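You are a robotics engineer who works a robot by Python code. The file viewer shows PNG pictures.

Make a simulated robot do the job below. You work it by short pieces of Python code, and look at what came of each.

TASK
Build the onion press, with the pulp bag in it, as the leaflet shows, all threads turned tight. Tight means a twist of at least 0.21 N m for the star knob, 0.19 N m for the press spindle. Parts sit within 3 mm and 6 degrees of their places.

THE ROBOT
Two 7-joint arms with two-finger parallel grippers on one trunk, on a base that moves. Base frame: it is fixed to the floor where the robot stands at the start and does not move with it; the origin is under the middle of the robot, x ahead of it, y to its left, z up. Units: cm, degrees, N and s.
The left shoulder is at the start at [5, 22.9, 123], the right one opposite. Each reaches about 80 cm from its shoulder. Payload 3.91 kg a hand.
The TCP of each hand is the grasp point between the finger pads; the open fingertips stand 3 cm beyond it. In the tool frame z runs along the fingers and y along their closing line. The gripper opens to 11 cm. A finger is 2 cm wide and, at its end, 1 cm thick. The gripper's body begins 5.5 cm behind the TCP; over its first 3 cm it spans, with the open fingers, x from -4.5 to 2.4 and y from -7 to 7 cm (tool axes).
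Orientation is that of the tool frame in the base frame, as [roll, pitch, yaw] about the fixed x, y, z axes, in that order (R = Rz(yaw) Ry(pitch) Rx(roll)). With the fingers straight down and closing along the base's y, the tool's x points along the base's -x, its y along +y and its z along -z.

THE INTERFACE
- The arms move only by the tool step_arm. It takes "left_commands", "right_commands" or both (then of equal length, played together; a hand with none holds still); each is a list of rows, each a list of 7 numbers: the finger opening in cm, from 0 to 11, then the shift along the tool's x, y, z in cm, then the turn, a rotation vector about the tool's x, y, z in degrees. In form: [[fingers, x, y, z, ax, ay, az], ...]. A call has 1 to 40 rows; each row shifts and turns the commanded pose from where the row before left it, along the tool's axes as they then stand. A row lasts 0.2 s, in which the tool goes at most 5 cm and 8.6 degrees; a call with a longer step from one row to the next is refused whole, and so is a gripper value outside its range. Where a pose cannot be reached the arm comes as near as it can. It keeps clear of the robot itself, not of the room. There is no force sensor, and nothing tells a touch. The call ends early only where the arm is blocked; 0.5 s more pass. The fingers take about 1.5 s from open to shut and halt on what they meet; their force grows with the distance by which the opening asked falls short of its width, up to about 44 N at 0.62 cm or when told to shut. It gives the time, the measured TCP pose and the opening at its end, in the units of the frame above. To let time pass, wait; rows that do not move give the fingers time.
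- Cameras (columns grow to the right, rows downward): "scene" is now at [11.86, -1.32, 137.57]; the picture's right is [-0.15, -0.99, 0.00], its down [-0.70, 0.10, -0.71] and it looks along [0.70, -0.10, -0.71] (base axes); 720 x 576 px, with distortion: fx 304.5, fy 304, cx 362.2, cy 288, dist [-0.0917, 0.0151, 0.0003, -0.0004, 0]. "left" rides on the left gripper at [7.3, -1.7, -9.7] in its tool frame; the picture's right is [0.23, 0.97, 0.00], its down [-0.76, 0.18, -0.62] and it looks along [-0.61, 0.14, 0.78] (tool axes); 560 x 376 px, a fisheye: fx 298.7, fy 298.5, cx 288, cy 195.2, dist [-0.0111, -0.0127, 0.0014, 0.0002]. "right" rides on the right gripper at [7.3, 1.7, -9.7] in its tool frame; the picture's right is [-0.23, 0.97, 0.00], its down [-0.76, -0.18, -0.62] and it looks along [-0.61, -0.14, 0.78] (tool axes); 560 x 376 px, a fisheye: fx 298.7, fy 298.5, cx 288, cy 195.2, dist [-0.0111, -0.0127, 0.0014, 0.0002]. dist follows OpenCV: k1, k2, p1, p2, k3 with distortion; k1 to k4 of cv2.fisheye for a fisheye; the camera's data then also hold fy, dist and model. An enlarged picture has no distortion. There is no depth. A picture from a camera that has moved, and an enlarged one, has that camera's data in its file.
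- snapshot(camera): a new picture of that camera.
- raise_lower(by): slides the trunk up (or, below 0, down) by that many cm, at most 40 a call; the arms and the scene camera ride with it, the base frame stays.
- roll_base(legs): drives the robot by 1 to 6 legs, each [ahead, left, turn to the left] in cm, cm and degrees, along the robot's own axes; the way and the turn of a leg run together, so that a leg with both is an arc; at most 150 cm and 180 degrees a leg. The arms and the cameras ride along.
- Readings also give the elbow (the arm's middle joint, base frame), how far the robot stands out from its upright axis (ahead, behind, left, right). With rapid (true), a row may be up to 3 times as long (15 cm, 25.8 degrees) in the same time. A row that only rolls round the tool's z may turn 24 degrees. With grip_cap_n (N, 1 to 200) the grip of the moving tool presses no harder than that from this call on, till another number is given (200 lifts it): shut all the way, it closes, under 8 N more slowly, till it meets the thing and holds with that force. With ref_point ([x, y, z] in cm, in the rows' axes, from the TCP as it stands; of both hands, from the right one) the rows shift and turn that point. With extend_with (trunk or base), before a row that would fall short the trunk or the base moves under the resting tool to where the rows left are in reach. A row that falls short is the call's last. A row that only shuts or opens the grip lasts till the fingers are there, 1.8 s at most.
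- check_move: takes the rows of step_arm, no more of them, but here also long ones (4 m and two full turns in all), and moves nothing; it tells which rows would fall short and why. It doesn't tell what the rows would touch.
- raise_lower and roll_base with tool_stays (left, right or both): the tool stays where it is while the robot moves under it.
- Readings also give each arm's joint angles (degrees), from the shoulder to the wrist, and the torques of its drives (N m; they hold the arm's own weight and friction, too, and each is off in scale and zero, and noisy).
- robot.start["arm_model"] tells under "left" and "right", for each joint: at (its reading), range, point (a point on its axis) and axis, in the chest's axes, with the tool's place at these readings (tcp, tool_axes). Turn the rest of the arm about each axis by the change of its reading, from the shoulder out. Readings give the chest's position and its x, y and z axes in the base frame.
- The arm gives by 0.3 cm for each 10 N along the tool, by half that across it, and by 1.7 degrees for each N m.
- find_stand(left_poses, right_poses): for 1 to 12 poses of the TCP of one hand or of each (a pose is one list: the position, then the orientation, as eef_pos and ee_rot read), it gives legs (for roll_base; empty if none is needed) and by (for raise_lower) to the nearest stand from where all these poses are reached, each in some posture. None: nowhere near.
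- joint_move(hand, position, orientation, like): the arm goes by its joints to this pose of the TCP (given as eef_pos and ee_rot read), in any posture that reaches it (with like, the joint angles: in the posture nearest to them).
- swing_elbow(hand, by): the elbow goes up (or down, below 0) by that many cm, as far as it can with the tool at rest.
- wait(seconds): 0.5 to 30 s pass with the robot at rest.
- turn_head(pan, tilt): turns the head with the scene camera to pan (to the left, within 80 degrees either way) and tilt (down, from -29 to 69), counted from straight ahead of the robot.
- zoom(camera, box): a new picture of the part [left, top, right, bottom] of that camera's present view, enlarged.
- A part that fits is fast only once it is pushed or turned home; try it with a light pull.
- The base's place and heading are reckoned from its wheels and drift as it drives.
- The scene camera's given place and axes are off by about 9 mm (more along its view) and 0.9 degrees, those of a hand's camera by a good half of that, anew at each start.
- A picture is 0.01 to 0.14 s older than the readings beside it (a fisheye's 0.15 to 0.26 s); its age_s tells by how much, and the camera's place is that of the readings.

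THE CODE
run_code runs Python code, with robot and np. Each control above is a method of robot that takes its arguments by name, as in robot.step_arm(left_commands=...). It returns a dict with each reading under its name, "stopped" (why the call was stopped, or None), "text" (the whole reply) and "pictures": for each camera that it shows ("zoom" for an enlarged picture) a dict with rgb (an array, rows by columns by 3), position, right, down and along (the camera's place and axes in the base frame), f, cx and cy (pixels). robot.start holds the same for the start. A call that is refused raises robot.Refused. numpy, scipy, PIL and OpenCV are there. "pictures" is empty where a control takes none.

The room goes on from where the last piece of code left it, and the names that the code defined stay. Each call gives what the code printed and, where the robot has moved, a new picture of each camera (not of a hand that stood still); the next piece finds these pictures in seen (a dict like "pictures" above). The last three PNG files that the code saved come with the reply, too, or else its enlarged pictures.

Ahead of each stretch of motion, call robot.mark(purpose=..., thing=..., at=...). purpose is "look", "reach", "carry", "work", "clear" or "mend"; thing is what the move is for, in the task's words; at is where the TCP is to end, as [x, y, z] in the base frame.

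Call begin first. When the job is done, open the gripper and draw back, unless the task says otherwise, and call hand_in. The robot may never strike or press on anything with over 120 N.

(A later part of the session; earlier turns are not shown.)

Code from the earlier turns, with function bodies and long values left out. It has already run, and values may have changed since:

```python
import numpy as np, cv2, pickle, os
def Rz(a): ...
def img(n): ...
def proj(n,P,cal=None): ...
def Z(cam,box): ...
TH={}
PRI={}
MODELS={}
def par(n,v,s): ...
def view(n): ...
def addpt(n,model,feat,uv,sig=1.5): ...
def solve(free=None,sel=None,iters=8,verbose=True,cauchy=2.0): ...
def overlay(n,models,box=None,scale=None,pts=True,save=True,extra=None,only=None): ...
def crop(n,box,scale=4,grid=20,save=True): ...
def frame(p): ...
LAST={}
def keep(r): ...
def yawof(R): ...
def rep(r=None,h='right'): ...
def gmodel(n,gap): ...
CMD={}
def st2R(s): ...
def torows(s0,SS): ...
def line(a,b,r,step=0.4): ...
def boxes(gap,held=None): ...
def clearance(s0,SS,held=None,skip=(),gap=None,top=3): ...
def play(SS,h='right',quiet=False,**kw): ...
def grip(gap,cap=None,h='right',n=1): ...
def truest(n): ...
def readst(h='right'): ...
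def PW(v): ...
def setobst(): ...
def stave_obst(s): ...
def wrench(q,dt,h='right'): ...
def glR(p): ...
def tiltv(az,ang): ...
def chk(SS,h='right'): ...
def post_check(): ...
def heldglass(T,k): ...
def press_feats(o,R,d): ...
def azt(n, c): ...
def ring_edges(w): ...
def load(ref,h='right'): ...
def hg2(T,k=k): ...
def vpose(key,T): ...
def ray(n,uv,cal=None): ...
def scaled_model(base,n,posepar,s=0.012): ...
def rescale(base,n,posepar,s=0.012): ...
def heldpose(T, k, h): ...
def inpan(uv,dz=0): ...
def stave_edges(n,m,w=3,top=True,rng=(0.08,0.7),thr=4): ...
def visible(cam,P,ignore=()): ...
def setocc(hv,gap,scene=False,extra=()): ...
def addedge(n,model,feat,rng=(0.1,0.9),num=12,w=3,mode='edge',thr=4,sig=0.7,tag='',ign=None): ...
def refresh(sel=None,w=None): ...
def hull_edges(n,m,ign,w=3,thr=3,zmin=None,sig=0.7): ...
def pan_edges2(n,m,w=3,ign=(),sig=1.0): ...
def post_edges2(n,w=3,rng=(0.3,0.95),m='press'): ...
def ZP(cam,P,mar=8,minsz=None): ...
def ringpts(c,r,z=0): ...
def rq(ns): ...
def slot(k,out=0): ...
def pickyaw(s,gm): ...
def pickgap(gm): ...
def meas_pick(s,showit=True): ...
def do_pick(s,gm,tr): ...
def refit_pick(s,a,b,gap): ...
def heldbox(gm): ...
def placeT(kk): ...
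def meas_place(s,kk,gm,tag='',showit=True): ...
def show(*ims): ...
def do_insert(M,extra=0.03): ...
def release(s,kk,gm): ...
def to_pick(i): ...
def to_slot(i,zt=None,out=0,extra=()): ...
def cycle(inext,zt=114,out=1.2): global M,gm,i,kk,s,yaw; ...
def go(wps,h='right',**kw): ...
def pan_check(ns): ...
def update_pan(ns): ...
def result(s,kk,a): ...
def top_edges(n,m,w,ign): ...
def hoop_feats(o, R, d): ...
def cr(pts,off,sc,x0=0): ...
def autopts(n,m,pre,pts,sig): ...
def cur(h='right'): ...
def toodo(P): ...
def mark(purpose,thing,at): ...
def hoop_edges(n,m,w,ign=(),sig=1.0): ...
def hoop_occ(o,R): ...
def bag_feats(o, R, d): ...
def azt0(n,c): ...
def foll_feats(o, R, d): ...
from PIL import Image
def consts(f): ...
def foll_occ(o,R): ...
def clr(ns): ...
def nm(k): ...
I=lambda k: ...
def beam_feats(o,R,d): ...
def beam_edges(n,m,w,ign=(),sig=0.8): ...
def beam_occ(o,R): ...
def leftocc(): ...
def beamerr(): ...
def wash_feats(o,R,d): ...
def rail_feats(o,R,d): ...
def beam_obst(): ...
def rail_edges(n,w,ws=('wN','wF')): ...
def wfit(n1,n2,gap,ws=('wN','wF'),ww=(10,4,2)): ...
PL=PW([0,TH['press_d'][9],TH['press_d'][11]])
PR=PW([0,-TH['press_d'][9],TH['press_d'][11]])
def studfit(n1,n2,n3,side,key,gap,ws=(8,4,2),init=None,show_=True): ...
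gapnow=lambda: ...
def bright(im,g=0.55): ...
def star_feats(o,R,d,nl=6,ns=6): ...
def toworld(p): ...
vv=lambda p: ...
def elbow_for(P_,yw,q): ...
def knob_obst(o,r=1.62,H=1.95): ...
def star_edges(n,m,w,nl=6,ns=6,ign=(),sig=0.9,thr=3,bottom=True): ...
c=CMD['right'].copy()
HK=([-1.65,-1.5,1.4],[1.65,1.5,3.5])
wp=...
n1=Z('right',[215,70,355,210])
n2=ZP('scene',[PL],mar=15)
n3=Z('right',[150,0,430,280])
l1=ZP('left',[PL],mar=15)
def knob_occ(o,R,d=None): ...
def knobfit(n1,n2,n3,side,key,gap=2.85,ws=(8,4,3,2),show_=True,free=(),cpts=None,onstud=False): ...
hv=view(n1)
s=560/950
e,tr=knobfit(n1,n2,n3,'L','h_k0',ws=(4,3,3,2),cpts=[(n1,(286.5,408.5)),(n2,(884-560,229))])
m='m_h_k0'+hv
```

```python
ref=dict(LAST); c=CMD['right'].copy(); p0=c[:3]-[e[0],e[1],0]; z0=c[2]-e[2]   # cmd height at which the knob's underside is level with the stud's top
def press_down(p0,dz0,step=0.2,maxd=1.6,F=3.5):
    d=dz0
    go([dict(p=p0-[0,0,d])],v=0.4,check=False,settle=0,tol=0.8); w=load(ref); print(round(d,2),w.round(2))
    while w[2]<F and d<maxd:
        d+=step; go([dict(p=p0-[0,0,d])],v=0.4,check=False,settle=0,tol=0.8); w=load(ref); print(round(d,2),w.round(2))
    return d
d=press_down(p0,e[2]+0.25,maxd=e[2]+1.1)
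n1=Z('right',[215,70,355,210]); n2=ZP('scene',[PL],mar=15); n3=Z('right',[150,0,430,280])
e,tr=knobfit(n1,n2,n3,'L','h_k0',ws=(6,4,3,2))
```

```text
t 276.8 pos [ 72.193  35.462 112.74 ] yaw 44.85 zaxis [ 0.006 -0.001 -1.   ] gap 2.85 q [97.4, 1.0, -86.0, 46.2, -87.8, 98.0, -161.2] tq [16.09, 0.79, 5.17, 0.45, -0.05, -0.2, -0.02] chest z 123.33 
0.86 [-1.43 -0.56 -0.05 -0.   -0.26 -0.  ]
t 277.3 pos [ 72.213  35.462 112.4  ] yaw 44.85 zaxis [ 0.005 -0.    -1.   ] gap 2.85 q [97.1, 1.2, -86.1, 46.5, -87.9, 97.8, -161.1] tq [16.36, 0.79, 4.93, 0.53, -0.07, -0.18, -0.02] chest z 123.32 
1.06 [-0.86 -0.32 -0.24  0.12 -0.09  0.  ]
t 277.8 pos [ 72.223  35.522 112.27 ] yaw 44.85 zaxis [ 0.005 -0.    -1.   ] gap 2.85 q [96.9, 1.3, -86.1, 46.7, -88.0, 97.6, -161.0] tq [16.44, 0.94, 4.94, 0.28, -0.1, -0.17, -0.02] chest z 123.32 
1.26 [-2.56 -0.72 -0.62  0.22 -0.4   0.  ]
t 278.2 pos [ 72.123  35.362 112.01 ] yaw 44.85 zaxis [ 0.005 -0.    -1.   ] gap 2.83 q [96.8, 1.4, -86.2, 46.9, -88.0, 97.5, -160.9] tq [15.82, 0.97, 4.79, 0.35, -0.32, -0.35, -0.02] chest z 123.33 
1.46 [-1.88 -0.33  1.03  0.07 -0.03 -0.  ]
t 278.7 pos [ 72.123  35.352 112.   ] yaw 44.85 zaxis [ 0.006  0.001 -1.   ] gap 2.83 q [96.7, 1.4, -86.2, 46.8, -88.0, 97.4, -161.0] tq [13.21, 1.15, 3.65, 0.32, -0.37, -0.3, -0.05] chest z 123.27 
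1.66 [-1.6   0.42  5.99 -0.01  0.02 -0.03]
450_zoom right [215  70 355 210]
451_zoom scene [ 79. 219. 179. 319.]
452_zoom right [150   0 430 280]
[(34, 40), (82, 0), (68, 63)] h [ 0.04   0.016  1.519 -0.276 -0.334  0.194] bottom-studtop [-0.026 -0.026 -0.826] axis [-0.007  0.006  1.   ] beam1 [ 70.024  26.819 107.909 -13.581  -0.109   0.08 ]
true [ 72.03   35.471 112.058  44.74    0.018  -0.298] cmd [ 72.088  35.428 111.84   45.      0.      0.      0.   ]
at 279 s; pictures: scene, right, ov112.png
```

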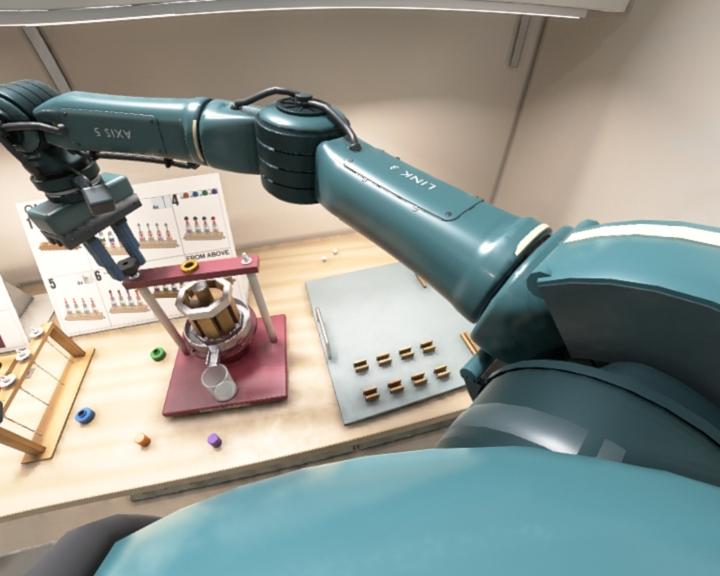

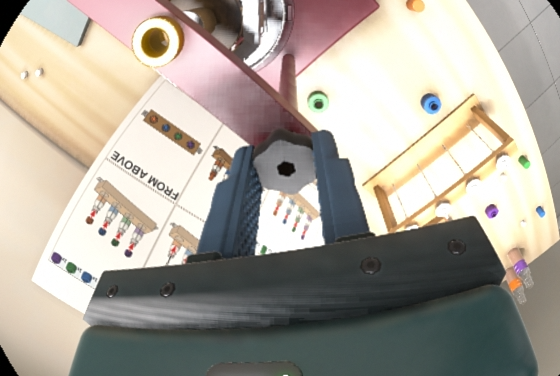

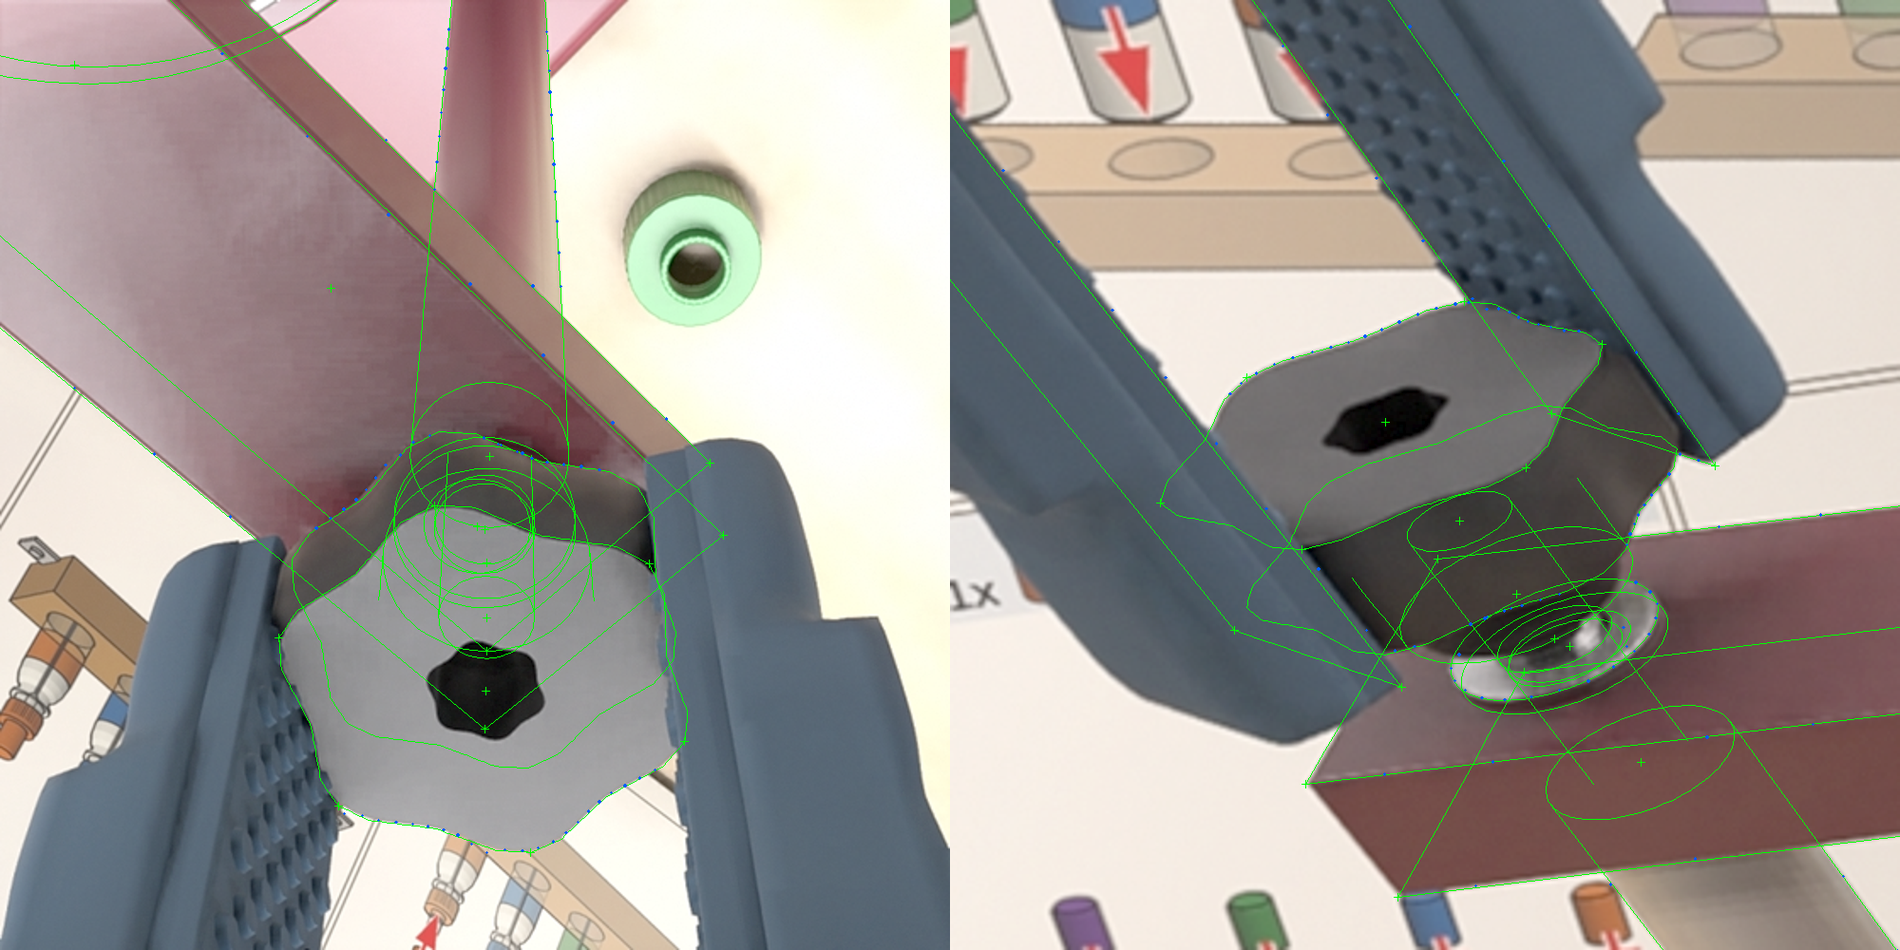

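```python
def rows_call(rows,**kw):
    r=robot.step_arm(right_commands=[[float(x) for x in w] for w in rows],**kw); keep(r)
    A=np.array(rows,float); c=CMD['right']; c[2]-=A[:,3].sum(); c[3]-=A[:,6].sum(); c[6]=A[-1,0]
    if r['stopped']: print('STOPPED',r['stopped'],r['text'][:600])
    return r
def prof(deg):
    s=np.sign(deg); a=abs(deg)
    if a<=12: return [deg]
    n=int(np.ceil(a/24))
    while True:
        w=np.ones(n); 
        if n>=3: w[0]=0.55; w[-1]=0.55
        if (a/w.sum())<=23.9: return list(s*a*w/w.sum())
        n+=1
def rollrows(deg,gap): return [[gap,0,0,0,0,0,x] for x in prof(deg)]
def st(tag=''):
    p,R=cur(); q=LAST['right_joint angles']; tq=LAST['right_joint torques']; yw=readst()[3]; dy=(yw-CMD['right'][3]+180)%360-180
    w=load(ref)
    print('%s t %.1f pos %s cmdz %.2f yaw lag %.2f q7 %.1f tq7 %.2f gap %.2f F %s'%(tag,LAST['time'],p.round(2),CMD['right'][2],dy,q[6],tq[6],gapnow(),w.round(2)))
print(np.round(prof(300),1))
mark('work','star knob',[PL[0],PL[1],111.5])
rows_call(rollrows(300,0)); st('stroke 1')
n1=Z('right',[215,70,355,210]); n2=ZP('scene',[PL],mar=15); n3=Z('right',[150,0,430,280])
show(*[bright(Image.fromarray(img(n)),.7) for n in (n1,n2,n3)])
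```

```text
[12.6 22.9 22.9 22.9 22.9 22.9 22.9 22.9 22.9 22.9 22.9 22.9 22.9 12.6]
stroke 1 t 281.9 pos [ 72.22  35.47 111.97] cmdz 111.84 yaw lag -0.35 q7 138.6 tq7 -0.07 gap 2.83 F [-16.3   -5.33   0.21   1.49  -2.74  -0.05]
455_zoom right [215  70 355 210]
456_zoom scene [ 79. 219. 179. 319.]
457_zoom right [150   0 430 280]
at 282 s; pictures: scene, right, ov113.png
```

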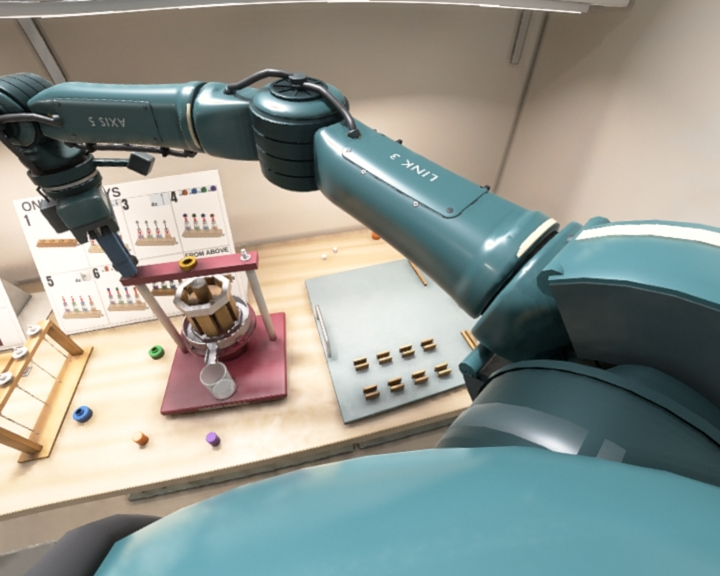

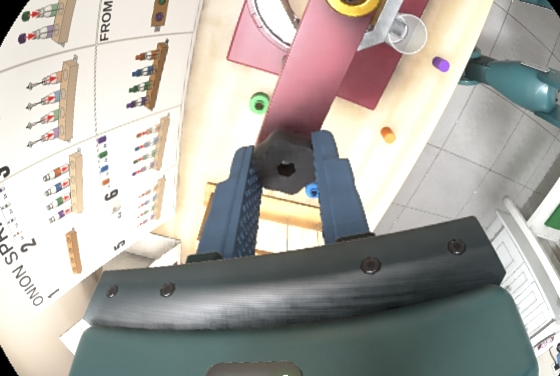

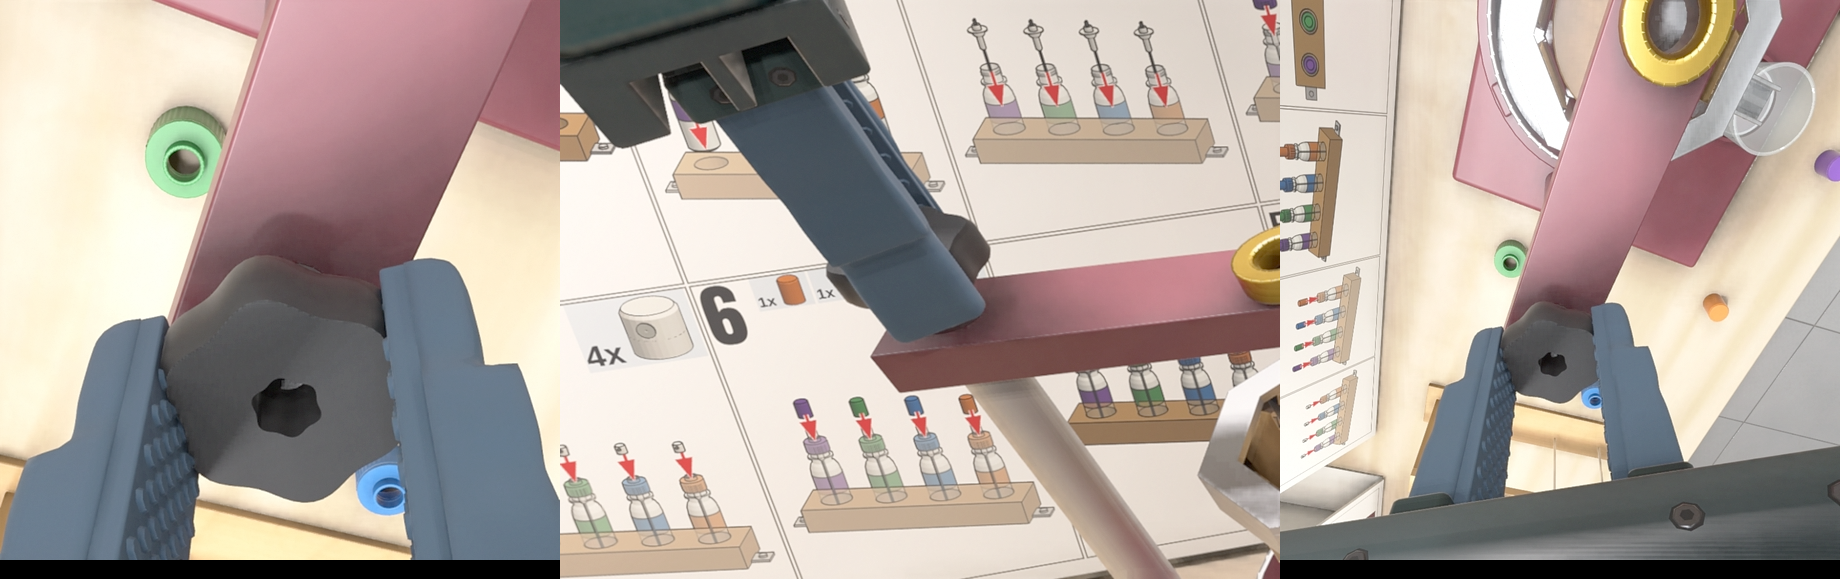

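```python
rep()
e,tr=knobfit(n1,n2,n3,'L','h_k0',ws=(6,4,3,2))
```

```text
t 281.9 pos [ 72.223  35.472 111.97 ] yaw 104.65 zaxis [-0.001  0.003 -1.   ] gap 2.83 q [100.2, 1.2, -93.0, 46.2, -80.6, 94.9, 138.6] tq [15.13, 1.17, 3.85, -1.2, -0.53, -0.1, -0.07] chest z 122.6 
[(4, 40), (19, 0), (57, 23)] h [ 0.04   0.016  1.521 -0.314 -0.417  0.191] bottom-studtop [ 0.039  0.004 -0.959] axis [-0.007 -0.001  1.   ] beam1 [ 70.025  26.819 107.909 -13.58   -0.106   0.087]
true [  72.068   35.508  111.927 -255.332    0.163    0.023] cmd [  72.088   35.428  111.84  -255.       0.       0.       0.   ]
at 282 s; pictures: ov114.png
```

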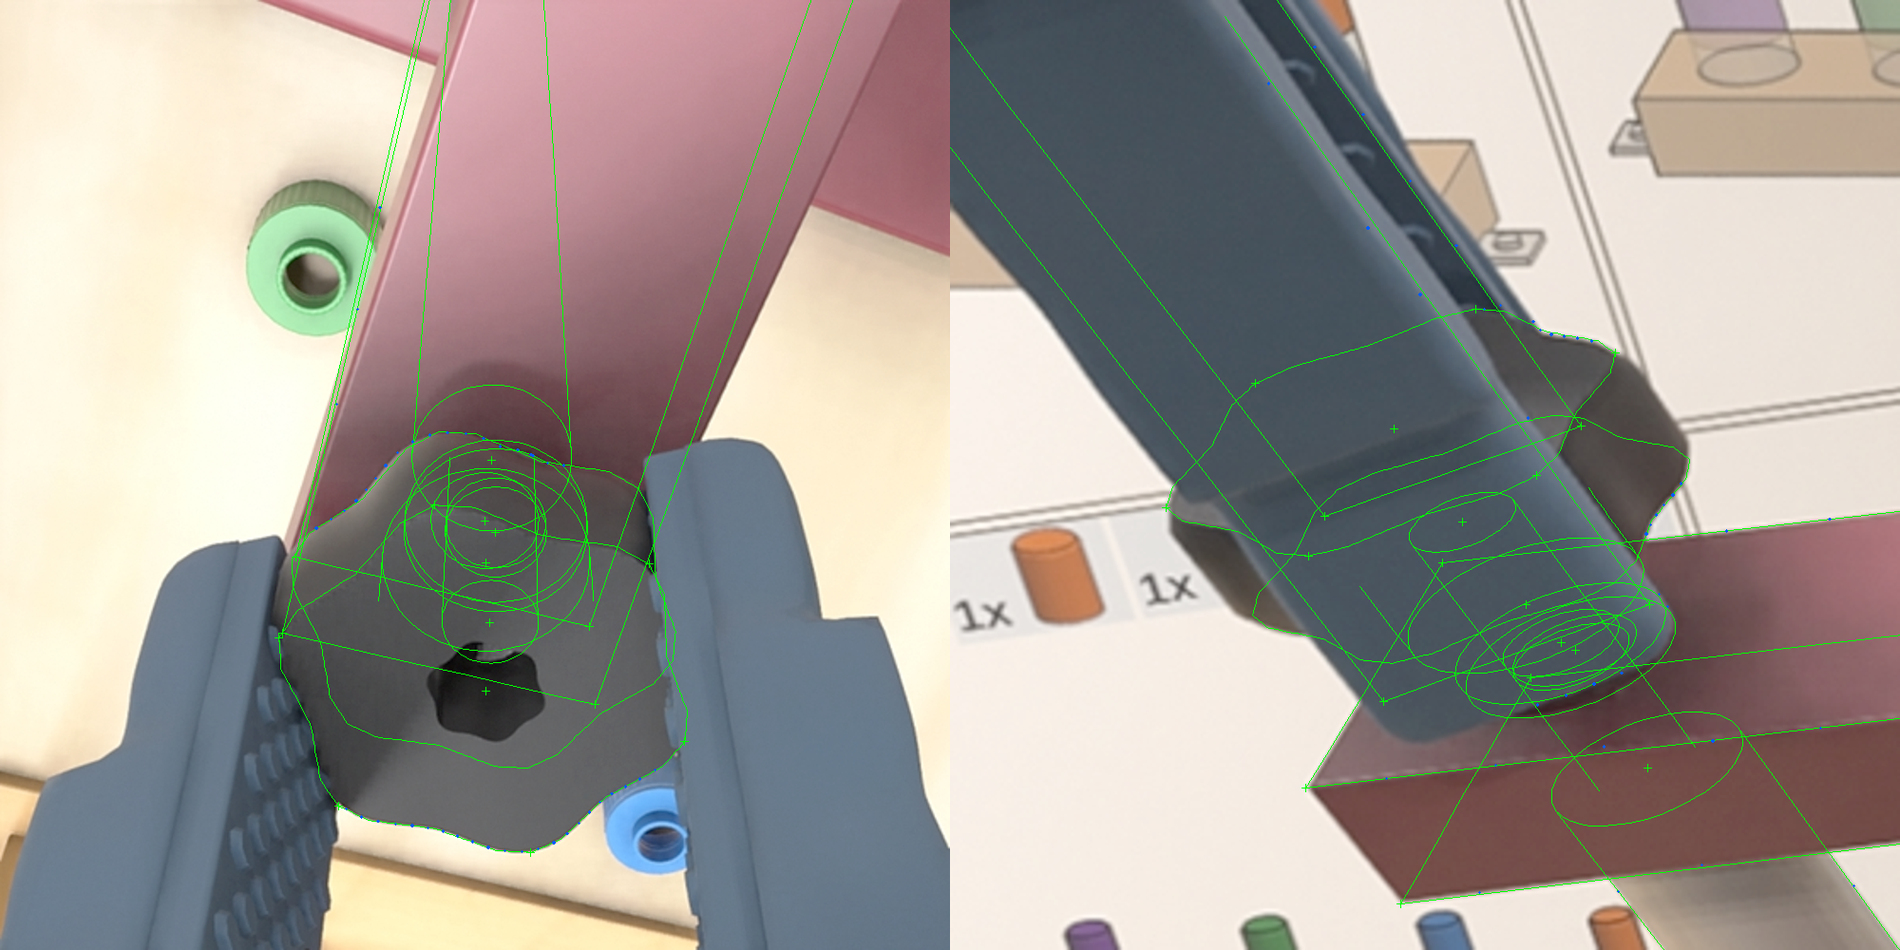

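```python
clr([n1,n3])
def back(deg=300,dz=0.1,g=4.1):
    return rows_call([[g,0,0,0,0,0,0]]+rollrows(-deg,g)+[[g,0,0,dz,0,0,0]])
def fwd(deg=300,cap=None):
    kw={} if cap is None else dict(grip_cap_n=cap)
    return rows_call([[0,0,0,0,0,0,0]]+rollrows(deg,0),**kw)
def kfit(n2,side,key,init=None,ws=(6,3,2),gap=4.1,show_=True,hv=None):
    sv=view(n2); Ps=PL if side=='L' else PR; wk='w'+side+'1'
    if key not in TH: par(key,[Ps[0],Ps[1],init[0],init[1],0,0],[.02,.02,.5,20,.3,.3]); MODELS[key]=lambda T,k=key: star_feats(*frame(T[k]),T['knob_d'])
    for w in ws:
        clr([n2]); ex=beam_occ(*frame(TH['beam1']))+hoop_occ(*frame(TH['hoop1']))+knob_occ(*frame(TH[key]))
        setocc(hv,gap,scene=True,extra=ex)
        a=beam_edges(n2,'beam1',min(w,4),ign=('beam',))+post_edges2(n2,min(w,4)); b=star_edges(n2,key,w,ign=('knob','hub'))
        solve(free=[sv,key],verbose=False,iters=4)
    print(a,b,key,TH[key])
    u=proj(n2,Ps[None])[0]
    if show_: show(bright(overlay(n2,[key,wk],box=[u[0]-110,u[1]-110,u[0]+110,u[1]+110],save=False),.7),bright(crop(n2,[u[0]-110,u[1]-110,u[0]+110,u[1]+110],scale=4.5,grid=0,save=False),.6))
back(); st('back'); rep()
n1=Z('right',[215,70,355,210]); n2=ZP('scene',[PL],mar=15)
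kfit(n2,'L','kL1',(110.4,45),hv=view(n1))
```

```text
back t 285.6 pos [ 72.11  35.36 111.74] cmdz 111.74 yaw lag 0.05 q7 -161.3 tq7 -0.01 gap 4.12 F [-1.71 -0.77 -0.11  0.27 -0.25  0.01]
t 285.6 pos [ 72.113  35.362 111.74 ] yaw 45.05 zaxis [-0.003 -0.    -1.   ] gap 4.12 q [97.5, 1.1, -87.0, 46.2, -86.7, 97.4, -161.3] tq [16.27, 0.73, 4.71, 0.46, -0.03, -0.18, -0.01] chest z 122.62 
460_zoom right [215  70 355 210]
461_zoom scene [ 77. 215. 177. 315.]
50 50 kL1 [ 72.037  35.471 110.412  45.07   -0.023  -0.069]
at 286 s; pictures: scene, right, ov115.png
```

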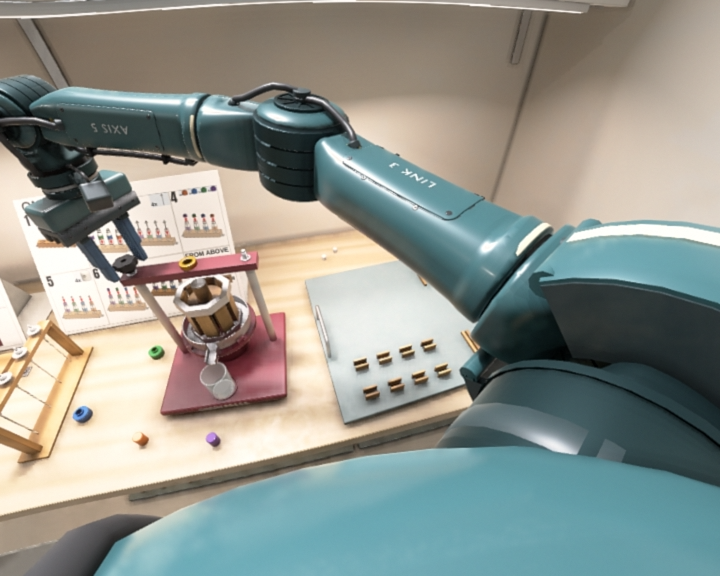

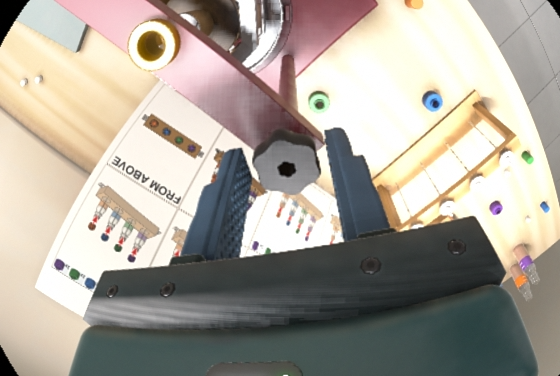

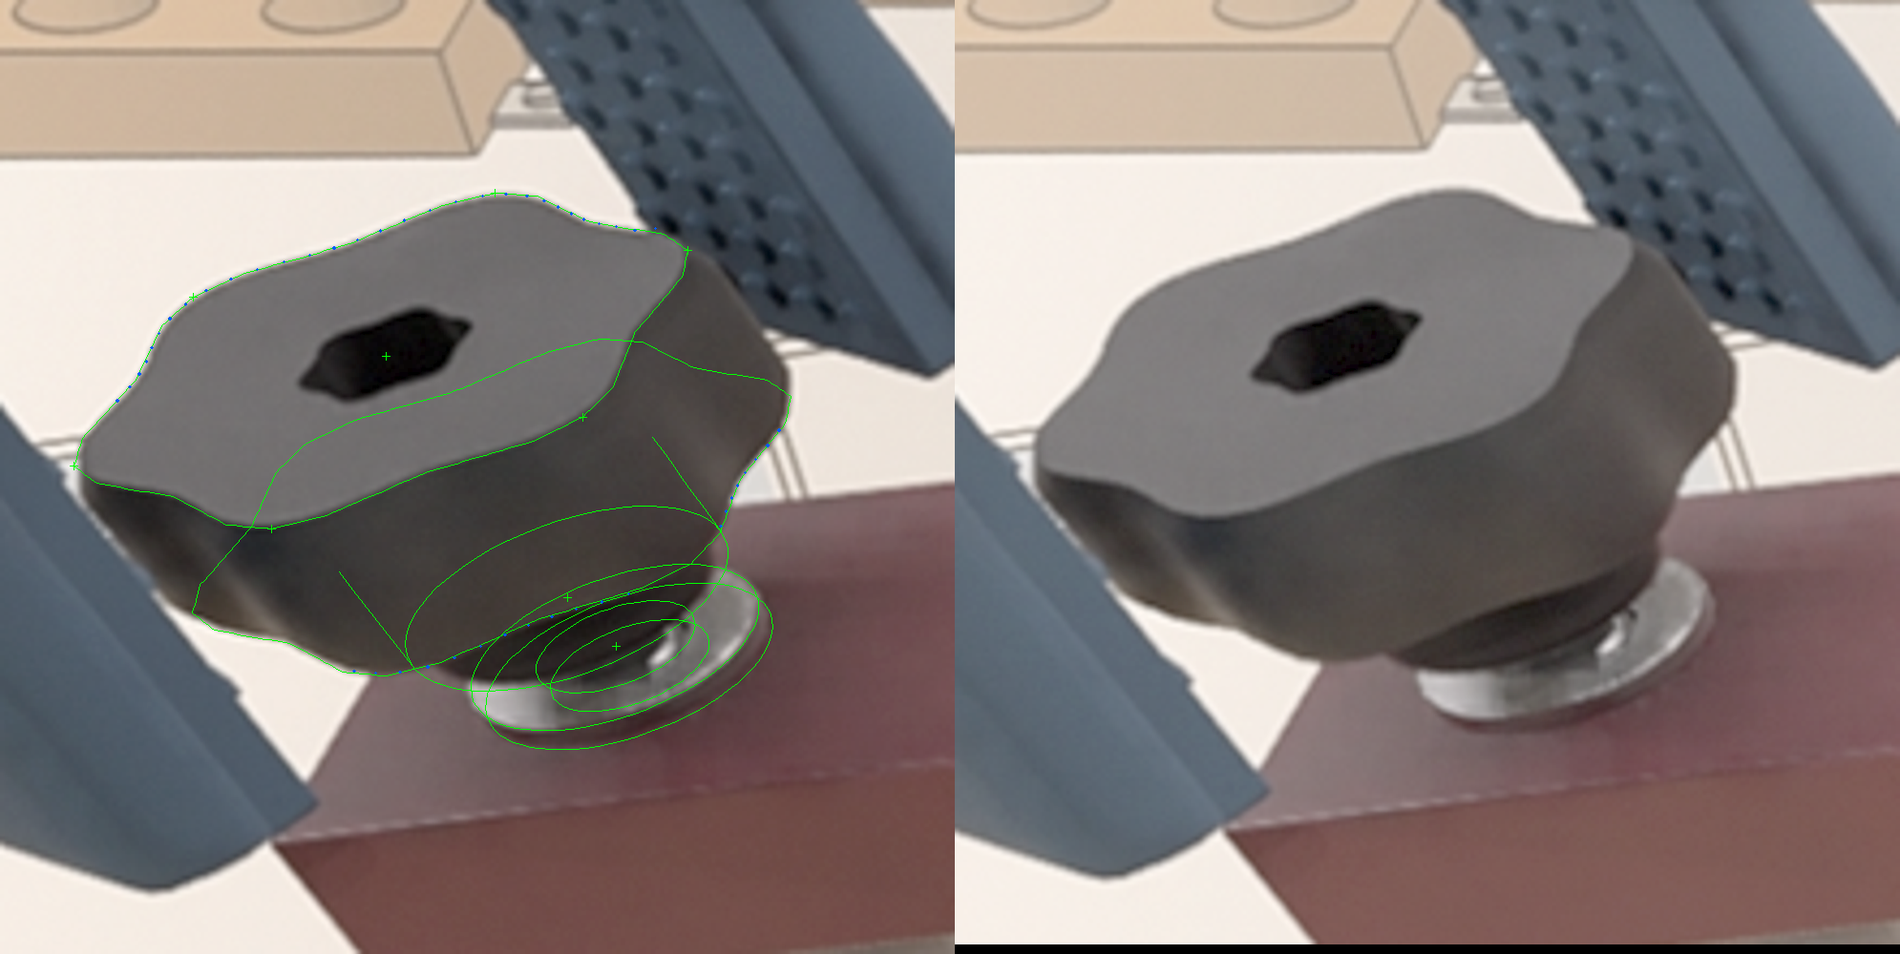

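```python
for i in (2,3):
    fwd(); st('stroke %d'%i)
    if abs(LAST['right_joint torques'][6]+0.05)>0.15: break
    back(); st('back')
    n2=ZP('scene',[PL],mar=15); n1=Z('right',[215,70,355,210]); TH['kL1'][2]-=0.11; kfit(n2,'L','kL1',hv=view(n1),show_=i==3)
```

```text
stroke 2 t 290.1 pos [ 72.1   35.4  111.71] cmdz 111.74 yaw lag -0.25 q7 138.8 tq7 -0.03 gap 2.81 F [-13.35  -4.33  -5.51   1.46  -1.88   0.01]
back t 293.8 pos [ 72.17  35.49 111.72] cmdz 111.64 yaw lag 0.15 q7 -161.4 tq7 -0.01 gap 4.10 F [-1.55 -0.6  -0.53  0.18 -0.27  0.01]
465_zoom scene [ 77. 216. 177. 316.]
466_zoom right [215  70 355 210]
48 50 kL1 [ 72.039  35.466 110.323  44.998  -0.088   0.023]
stroke 3 t 298.3 pos [ 72.15  35.48 111.55] cmdz 111.64 yaw lag -0.25 q7 138.6 tq7 -0.01 gap 2.82 F [-16.62  -5.32  -5.6    1.63  -2.65   0.02]
back t 302.2 pos [ 72.08  35.4  111.45] cmdz 111.54 yaw lag 0.05 q7 -161.3 tq7 -0.10 gap 4.10 F [-6.52 -2.52 -1.79  0.6  -1.3  -0.07]
469_zoom scene [ 77. 216. 177. 316.]
470_zoom right [215  70 355 210]
49 50 kL1 [ 72.045  35.451 110.271  45.882  -0.097   0.02 ]
at 302 s; pictures: scene, ov116.png
```

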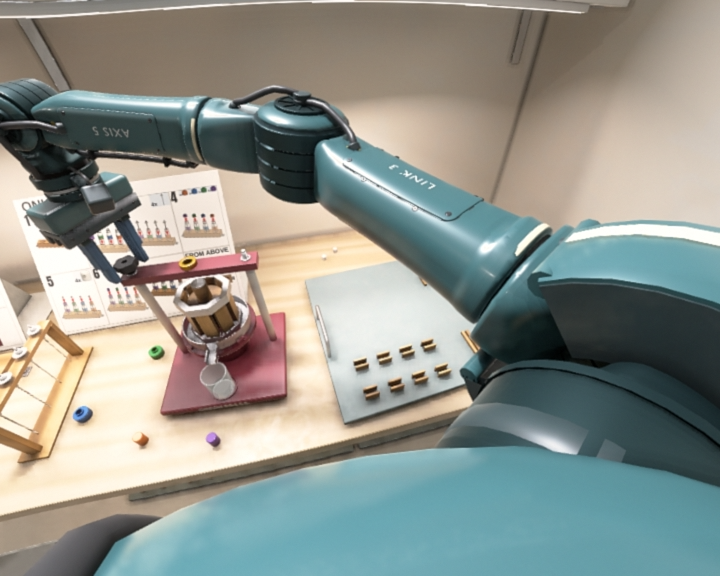

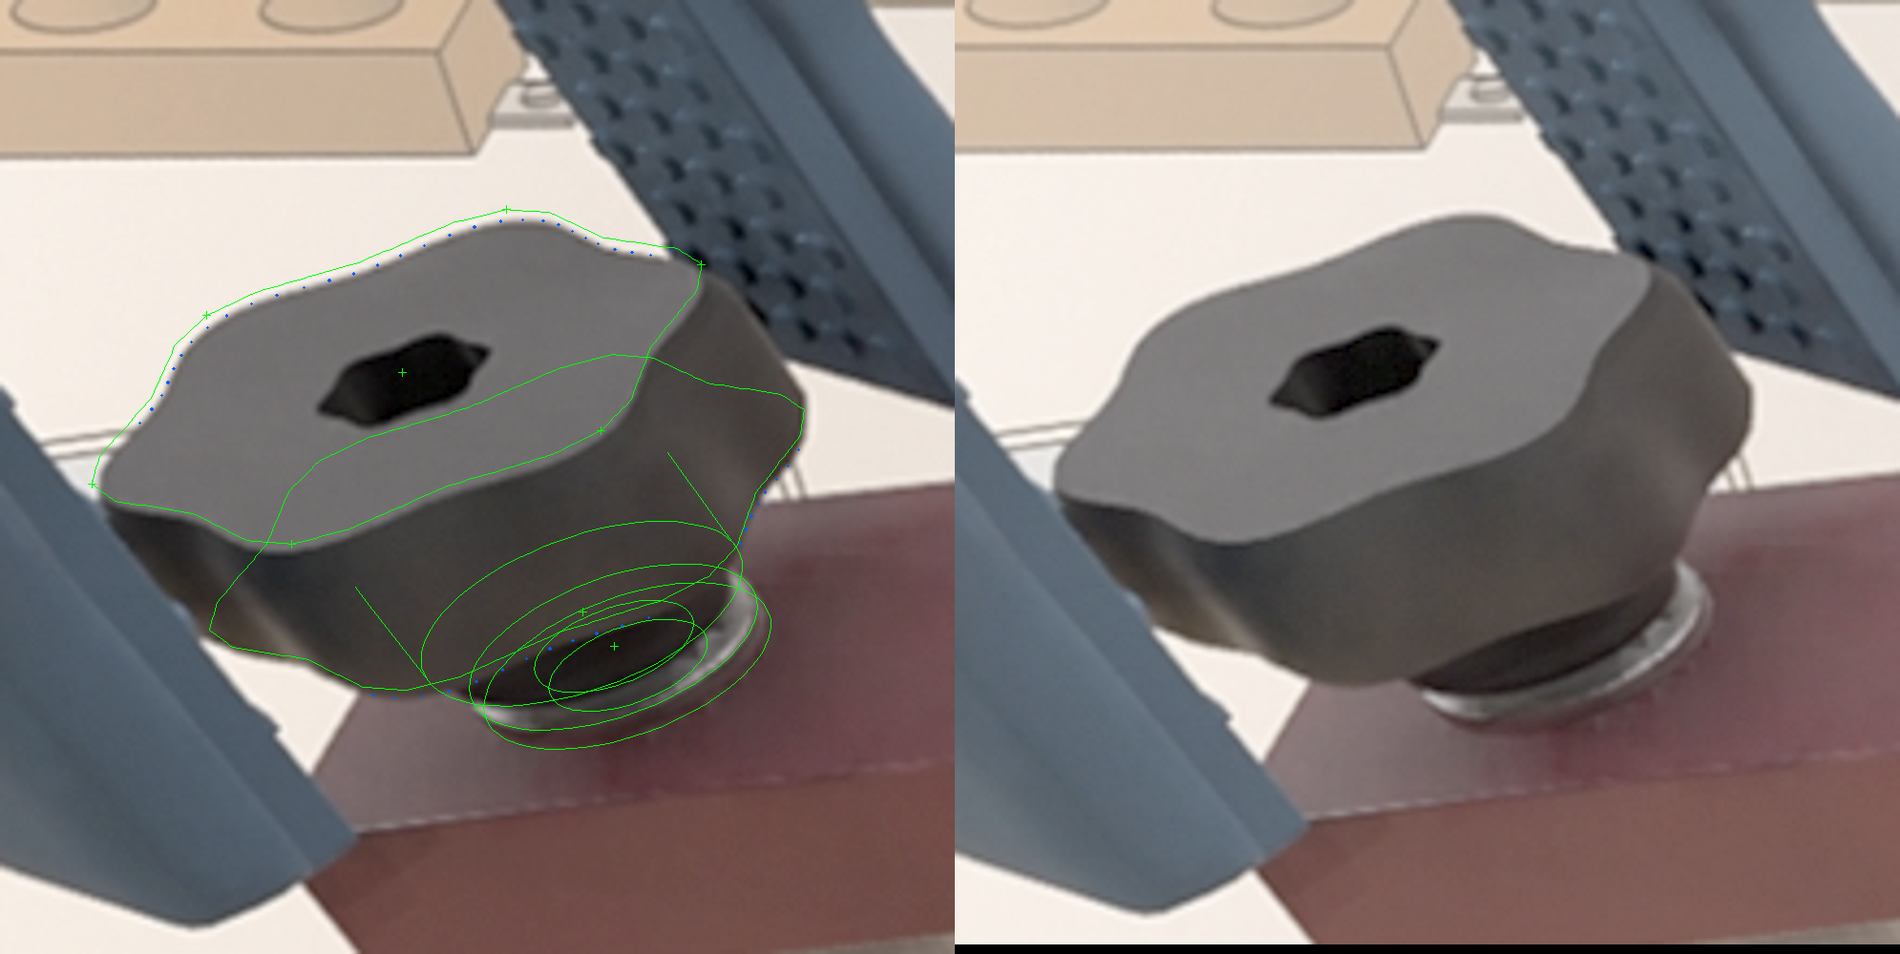

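```python
for i,n in enumerate(('461_zoom','465_zoom','469_zoom')):
    clr([n])
for i,n in enumerate(('461_zoom','465_zoom','469_zoom')):
    kfit(n,'L','kL_%d'%i,(110.41-0.104*i,45),hv=view(n1),show_=i==2)
print(TH['wL1'],TH['beam1'])
```

```text
49 50 kL_0 [ 72.037  35.471 110.412  45.07   -0.023  -0.069]
47 50 kL_1 [ 72.036  35.472 110.309  45.038  -0.034  -0.065]
48 50 kL_2 [ 72.037  35.468 110.205  44.925  -0.034  -0.074]
[ 71.998  35.401 108.057   0.      0.024  -0.034] [ 70.025  26.819 107.909 -13.58   -0.106   0.087]
at 302 s; pictures: ov117.png
```

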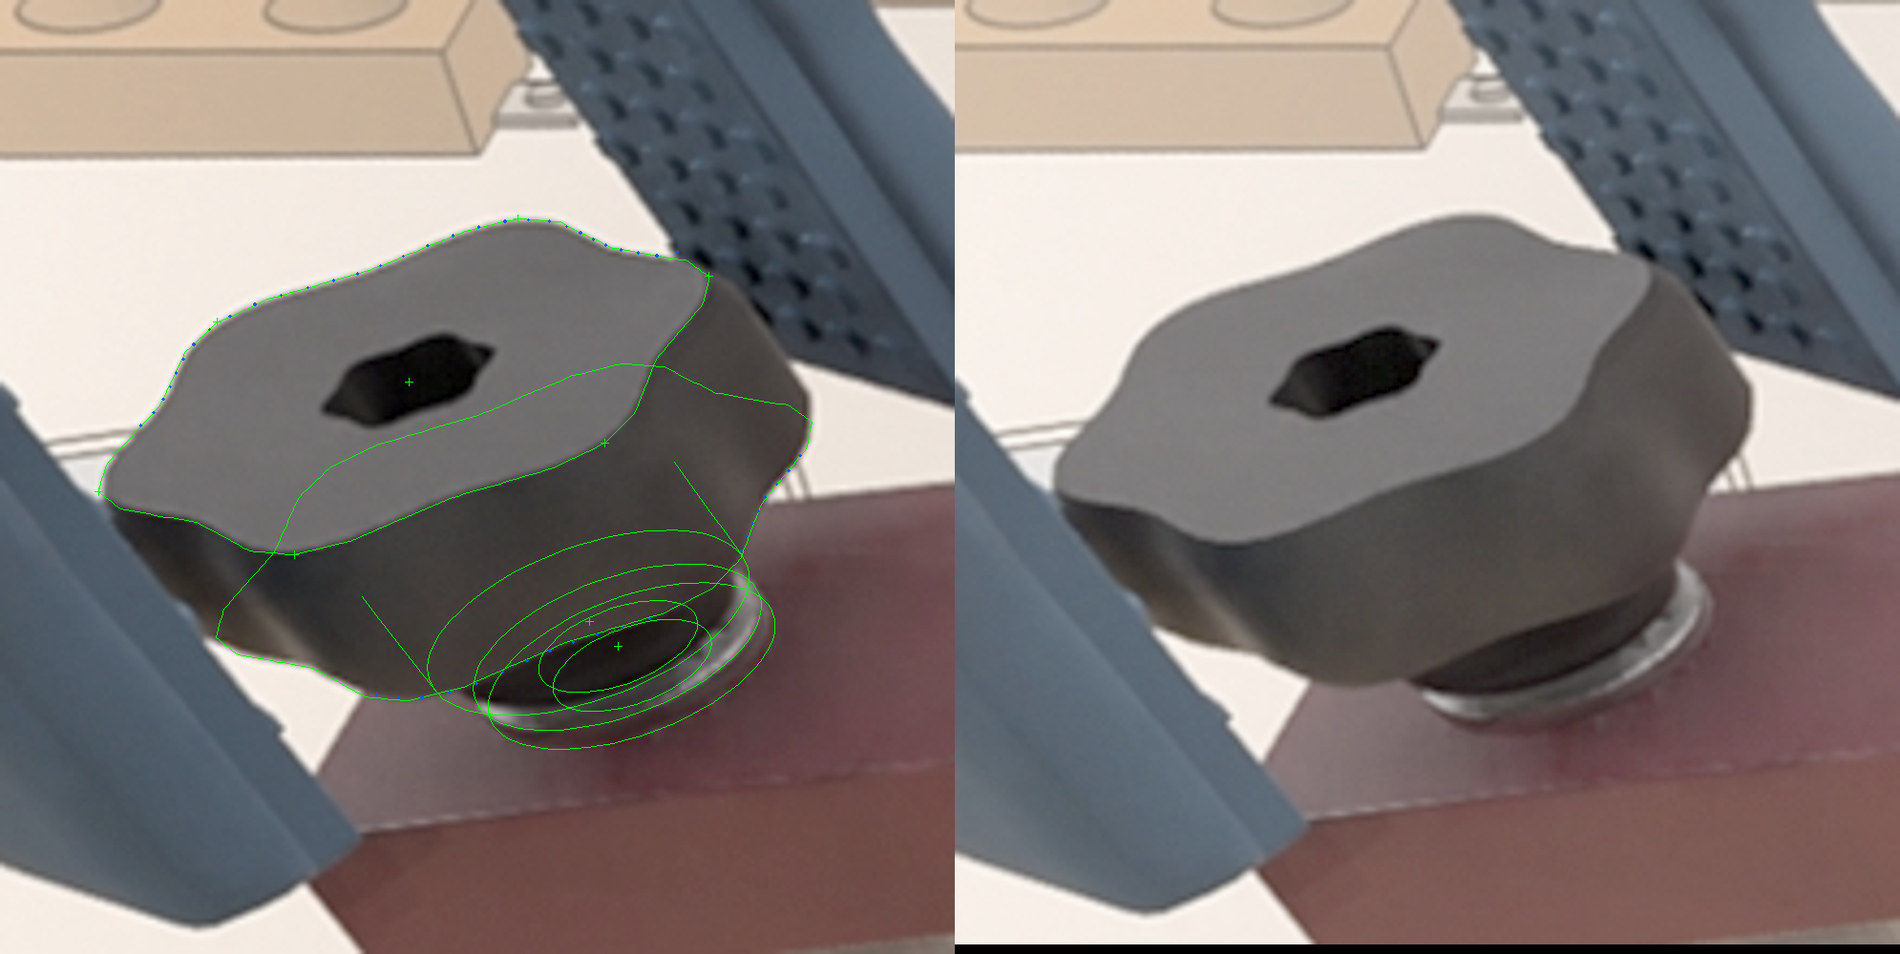

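```python
T0=-0.04
def tq7(): return LAST['right_joint torques'][6]-T0
fwd(); st('stroke 4')
if abs(tq7())<0.12:
    back(); st('back')
    n2=ZP('scene',[PL],mar=15); n1=Z('right',[215,70,355,210]); kfit(n2,'L','kL_3',(110.1,45),hv=view(n1),show_=True)
    fwd(100); st('100'); tot=100
    while abs(tq7())<0.1 and tot<300:
        rows_call([[0,0,0,0,0,0,20]]); tot+=20; st(str(tot))
```

```text
stroke 4 t 306.8 pos [ 72.19  35.39 111.38] cmdz 111.54 yaw lag -0.25 q7 138.8 tq7 -0.04 gap 2.82 F [-18.06  -6.    -5.47   1.26  -3.06  -0.02]
back t 310.6 pos [ 72.18  35.51 111.56] cmdz 111.44 yaw lag 0.05 q7 -161.6 tq7 -0.01 gap 4.12 F [-7.26 -4.08 -2.44  1.01 -1.42  0.01]
474_zoom scene [ 77. 216. 177. 316.]
475_zoom right [215  70 355 210]
41 48 kL_3 [ 72.036  35.473 110.102  45.134  -0.033  -0.064]
100 t 313.3 pos [ 72.21  35.36 111.47] cmdz 111.44 yaw lag -0.25 q7 -61.1 tq7 0.01 gap 2.82 F [-11.86  -7.21  -3.03   1.16  -1.89   0.03]
120 t 313.9 pos [ 72.19  35.35 111.46] cmdz 111.44 yaw lag -0.55 q7 -40.9 tq7 0.00 gap 2.82 F [-6.7  -4.14 -2.19  0.45 -0.76  0.02]
140 t 314.5 pos [ 72.16  35.36 111.46] cmdz 111.44 yaw lag -0.25 q7 -21.1 tq7 0.02 gap 2.82 F [-13.06  -7.2   -2.88   0.74  -2.18   0.04]
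160 t 315.1 pos [ 72.1   35.38 111.42] cmdz 111.44 yaw lag -0.25 q7 -1.0 tq7 0.02 gap 2.82 F [-11.98  -6.73  -3.5    1.12  -1.76   0.05]
180 t 315.7 pos [ 72.08  35.4  111.42] cmdz 111.44 yaw lag -0.15 q7 19.0 tq7 0.05 gap 2.82 F [-13.19  -6.22  -2.89   1.14  -1.7    0.08]
200 t 316.5 pos [ 72.07  35.42 111.41] cmdz 111.44 yaw lag -0.15 q7 39.0 tq7 0.06 gap 2.82 F [-11.74  -5.57  -2.96   1.15  -1.5    0.09]
at 316 s; pictures: scene, right, ov118.png
```

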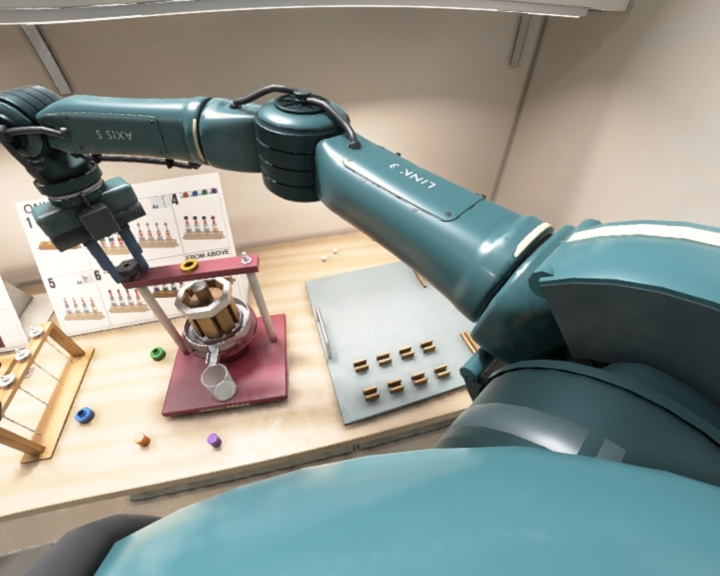

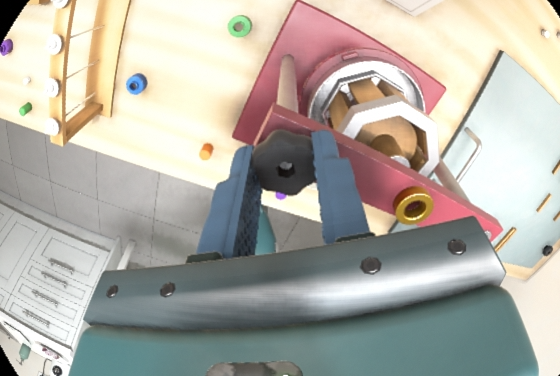

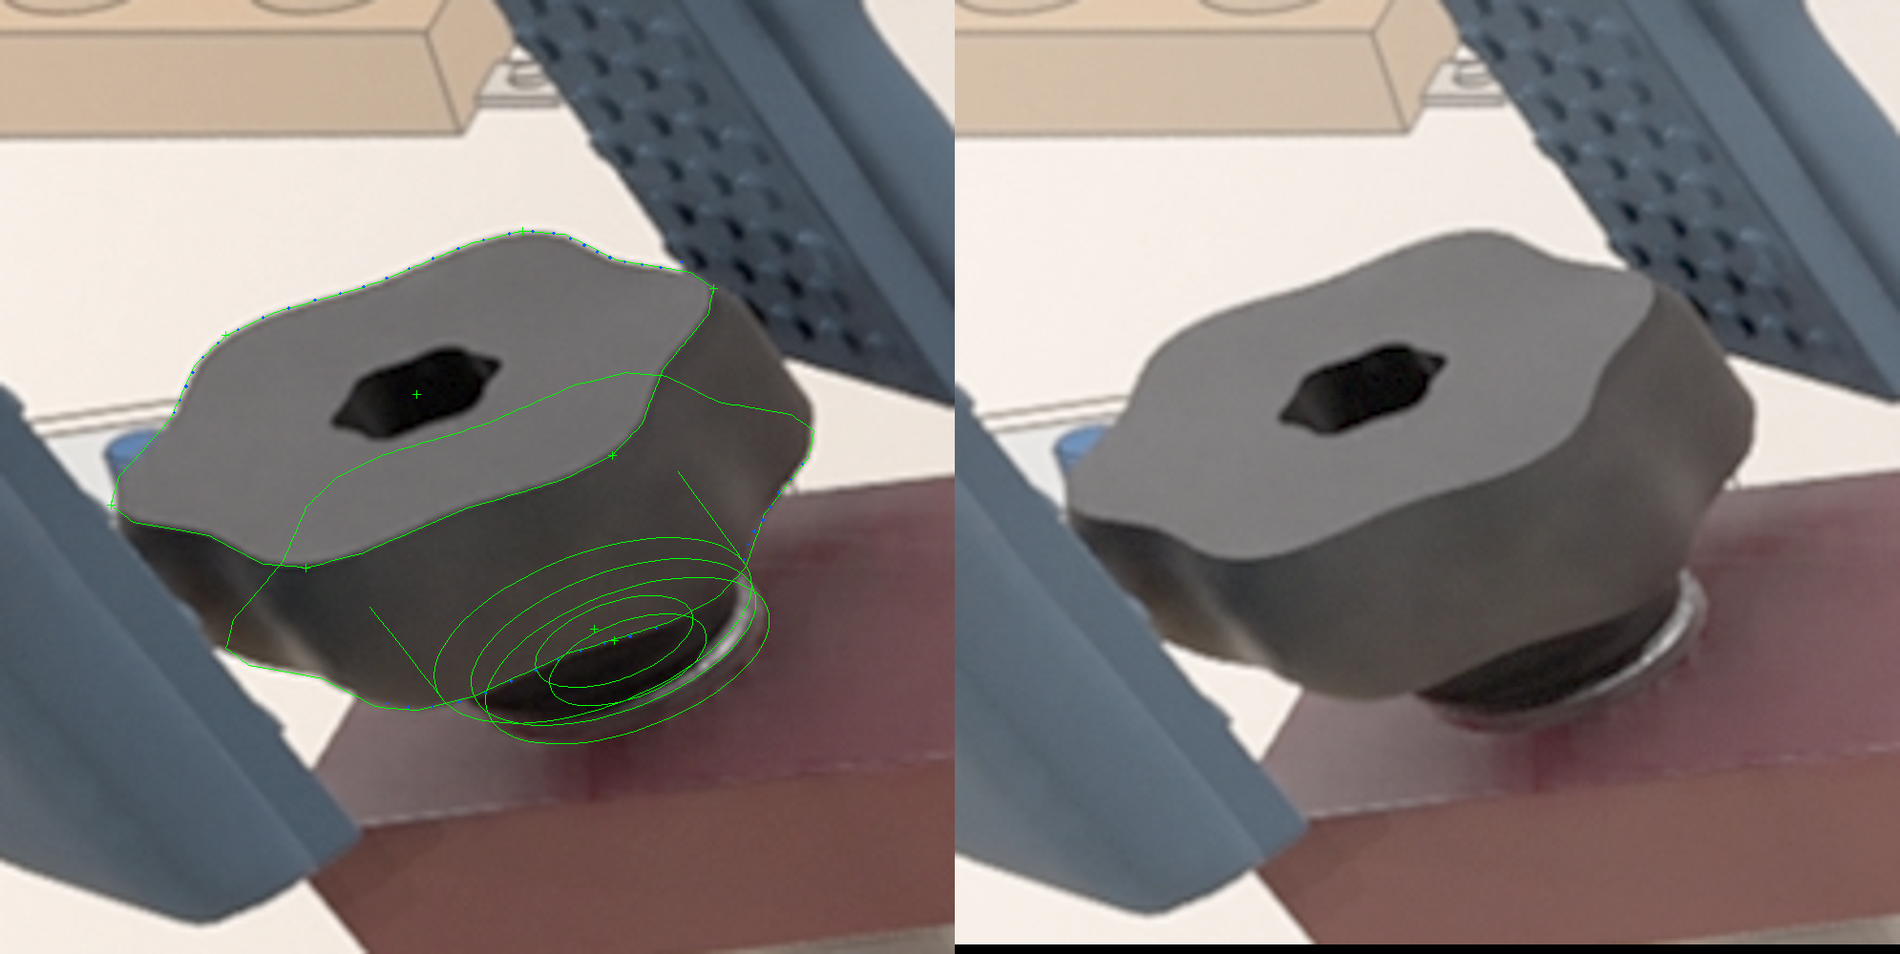

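```python
r=robot.snapshot(camera='scene'); print([k for k in r if k!='pictures'])
if 'right_joint torques' in r:
    print([robot.snapshot(camera='scene')['right_joint torques'][6] for i in range(6)])
print(r['text'][:500])
```

```text
['stopped', 'text', 'taken']
taken
at 316 s; pictures: none, as the robot has not moved
```

```python
while tq7()<0.2 and tot<=315:
    rows_call([[0,0,0,0,0,0,15]]); tot+=15; st(str(tot))
n1=Z('right',[215,70,355,210])
```

```text
215 t 317.0 pos [ 72.12  35.47 111.33] cmdz 111.44 yaw lag 0.15 q7 53.6 tq7 0.10 gap 2.82 F [-11.77  -5.32  -2.66   0.98  -1.42   0.12]
230 t 317.6 pos [ 72.13  35.49 111.33] cmdz 111.44 yaw lag 0.05 q7 68.6 tq7 0.13 gap 2.82 F [-14.96  -7.21  -2.82   1.27  -2.16   0.15]
245 t 318.4 pos [ 72.14  35.5  111.33] cmdz 111.44 yaw lag -0.05 q7 83.7 tq7 0.11 gap 2.82 F [-11.84  -5.96  -3.09   1.11  -1.55   0.13]
260 t 318.9 pos [ 72.15  35.51 111.32] cmdz 111.44 yaw lag 0.25 q7 98.4 tq7 0.17 gap 2.82 F [-12.56  -6.11  -2.81   1.01  -1.67   0.19]
488_zoom right [215  70 355 210]
at 319 s; pictures: scene, right, 488_zoom.png
```

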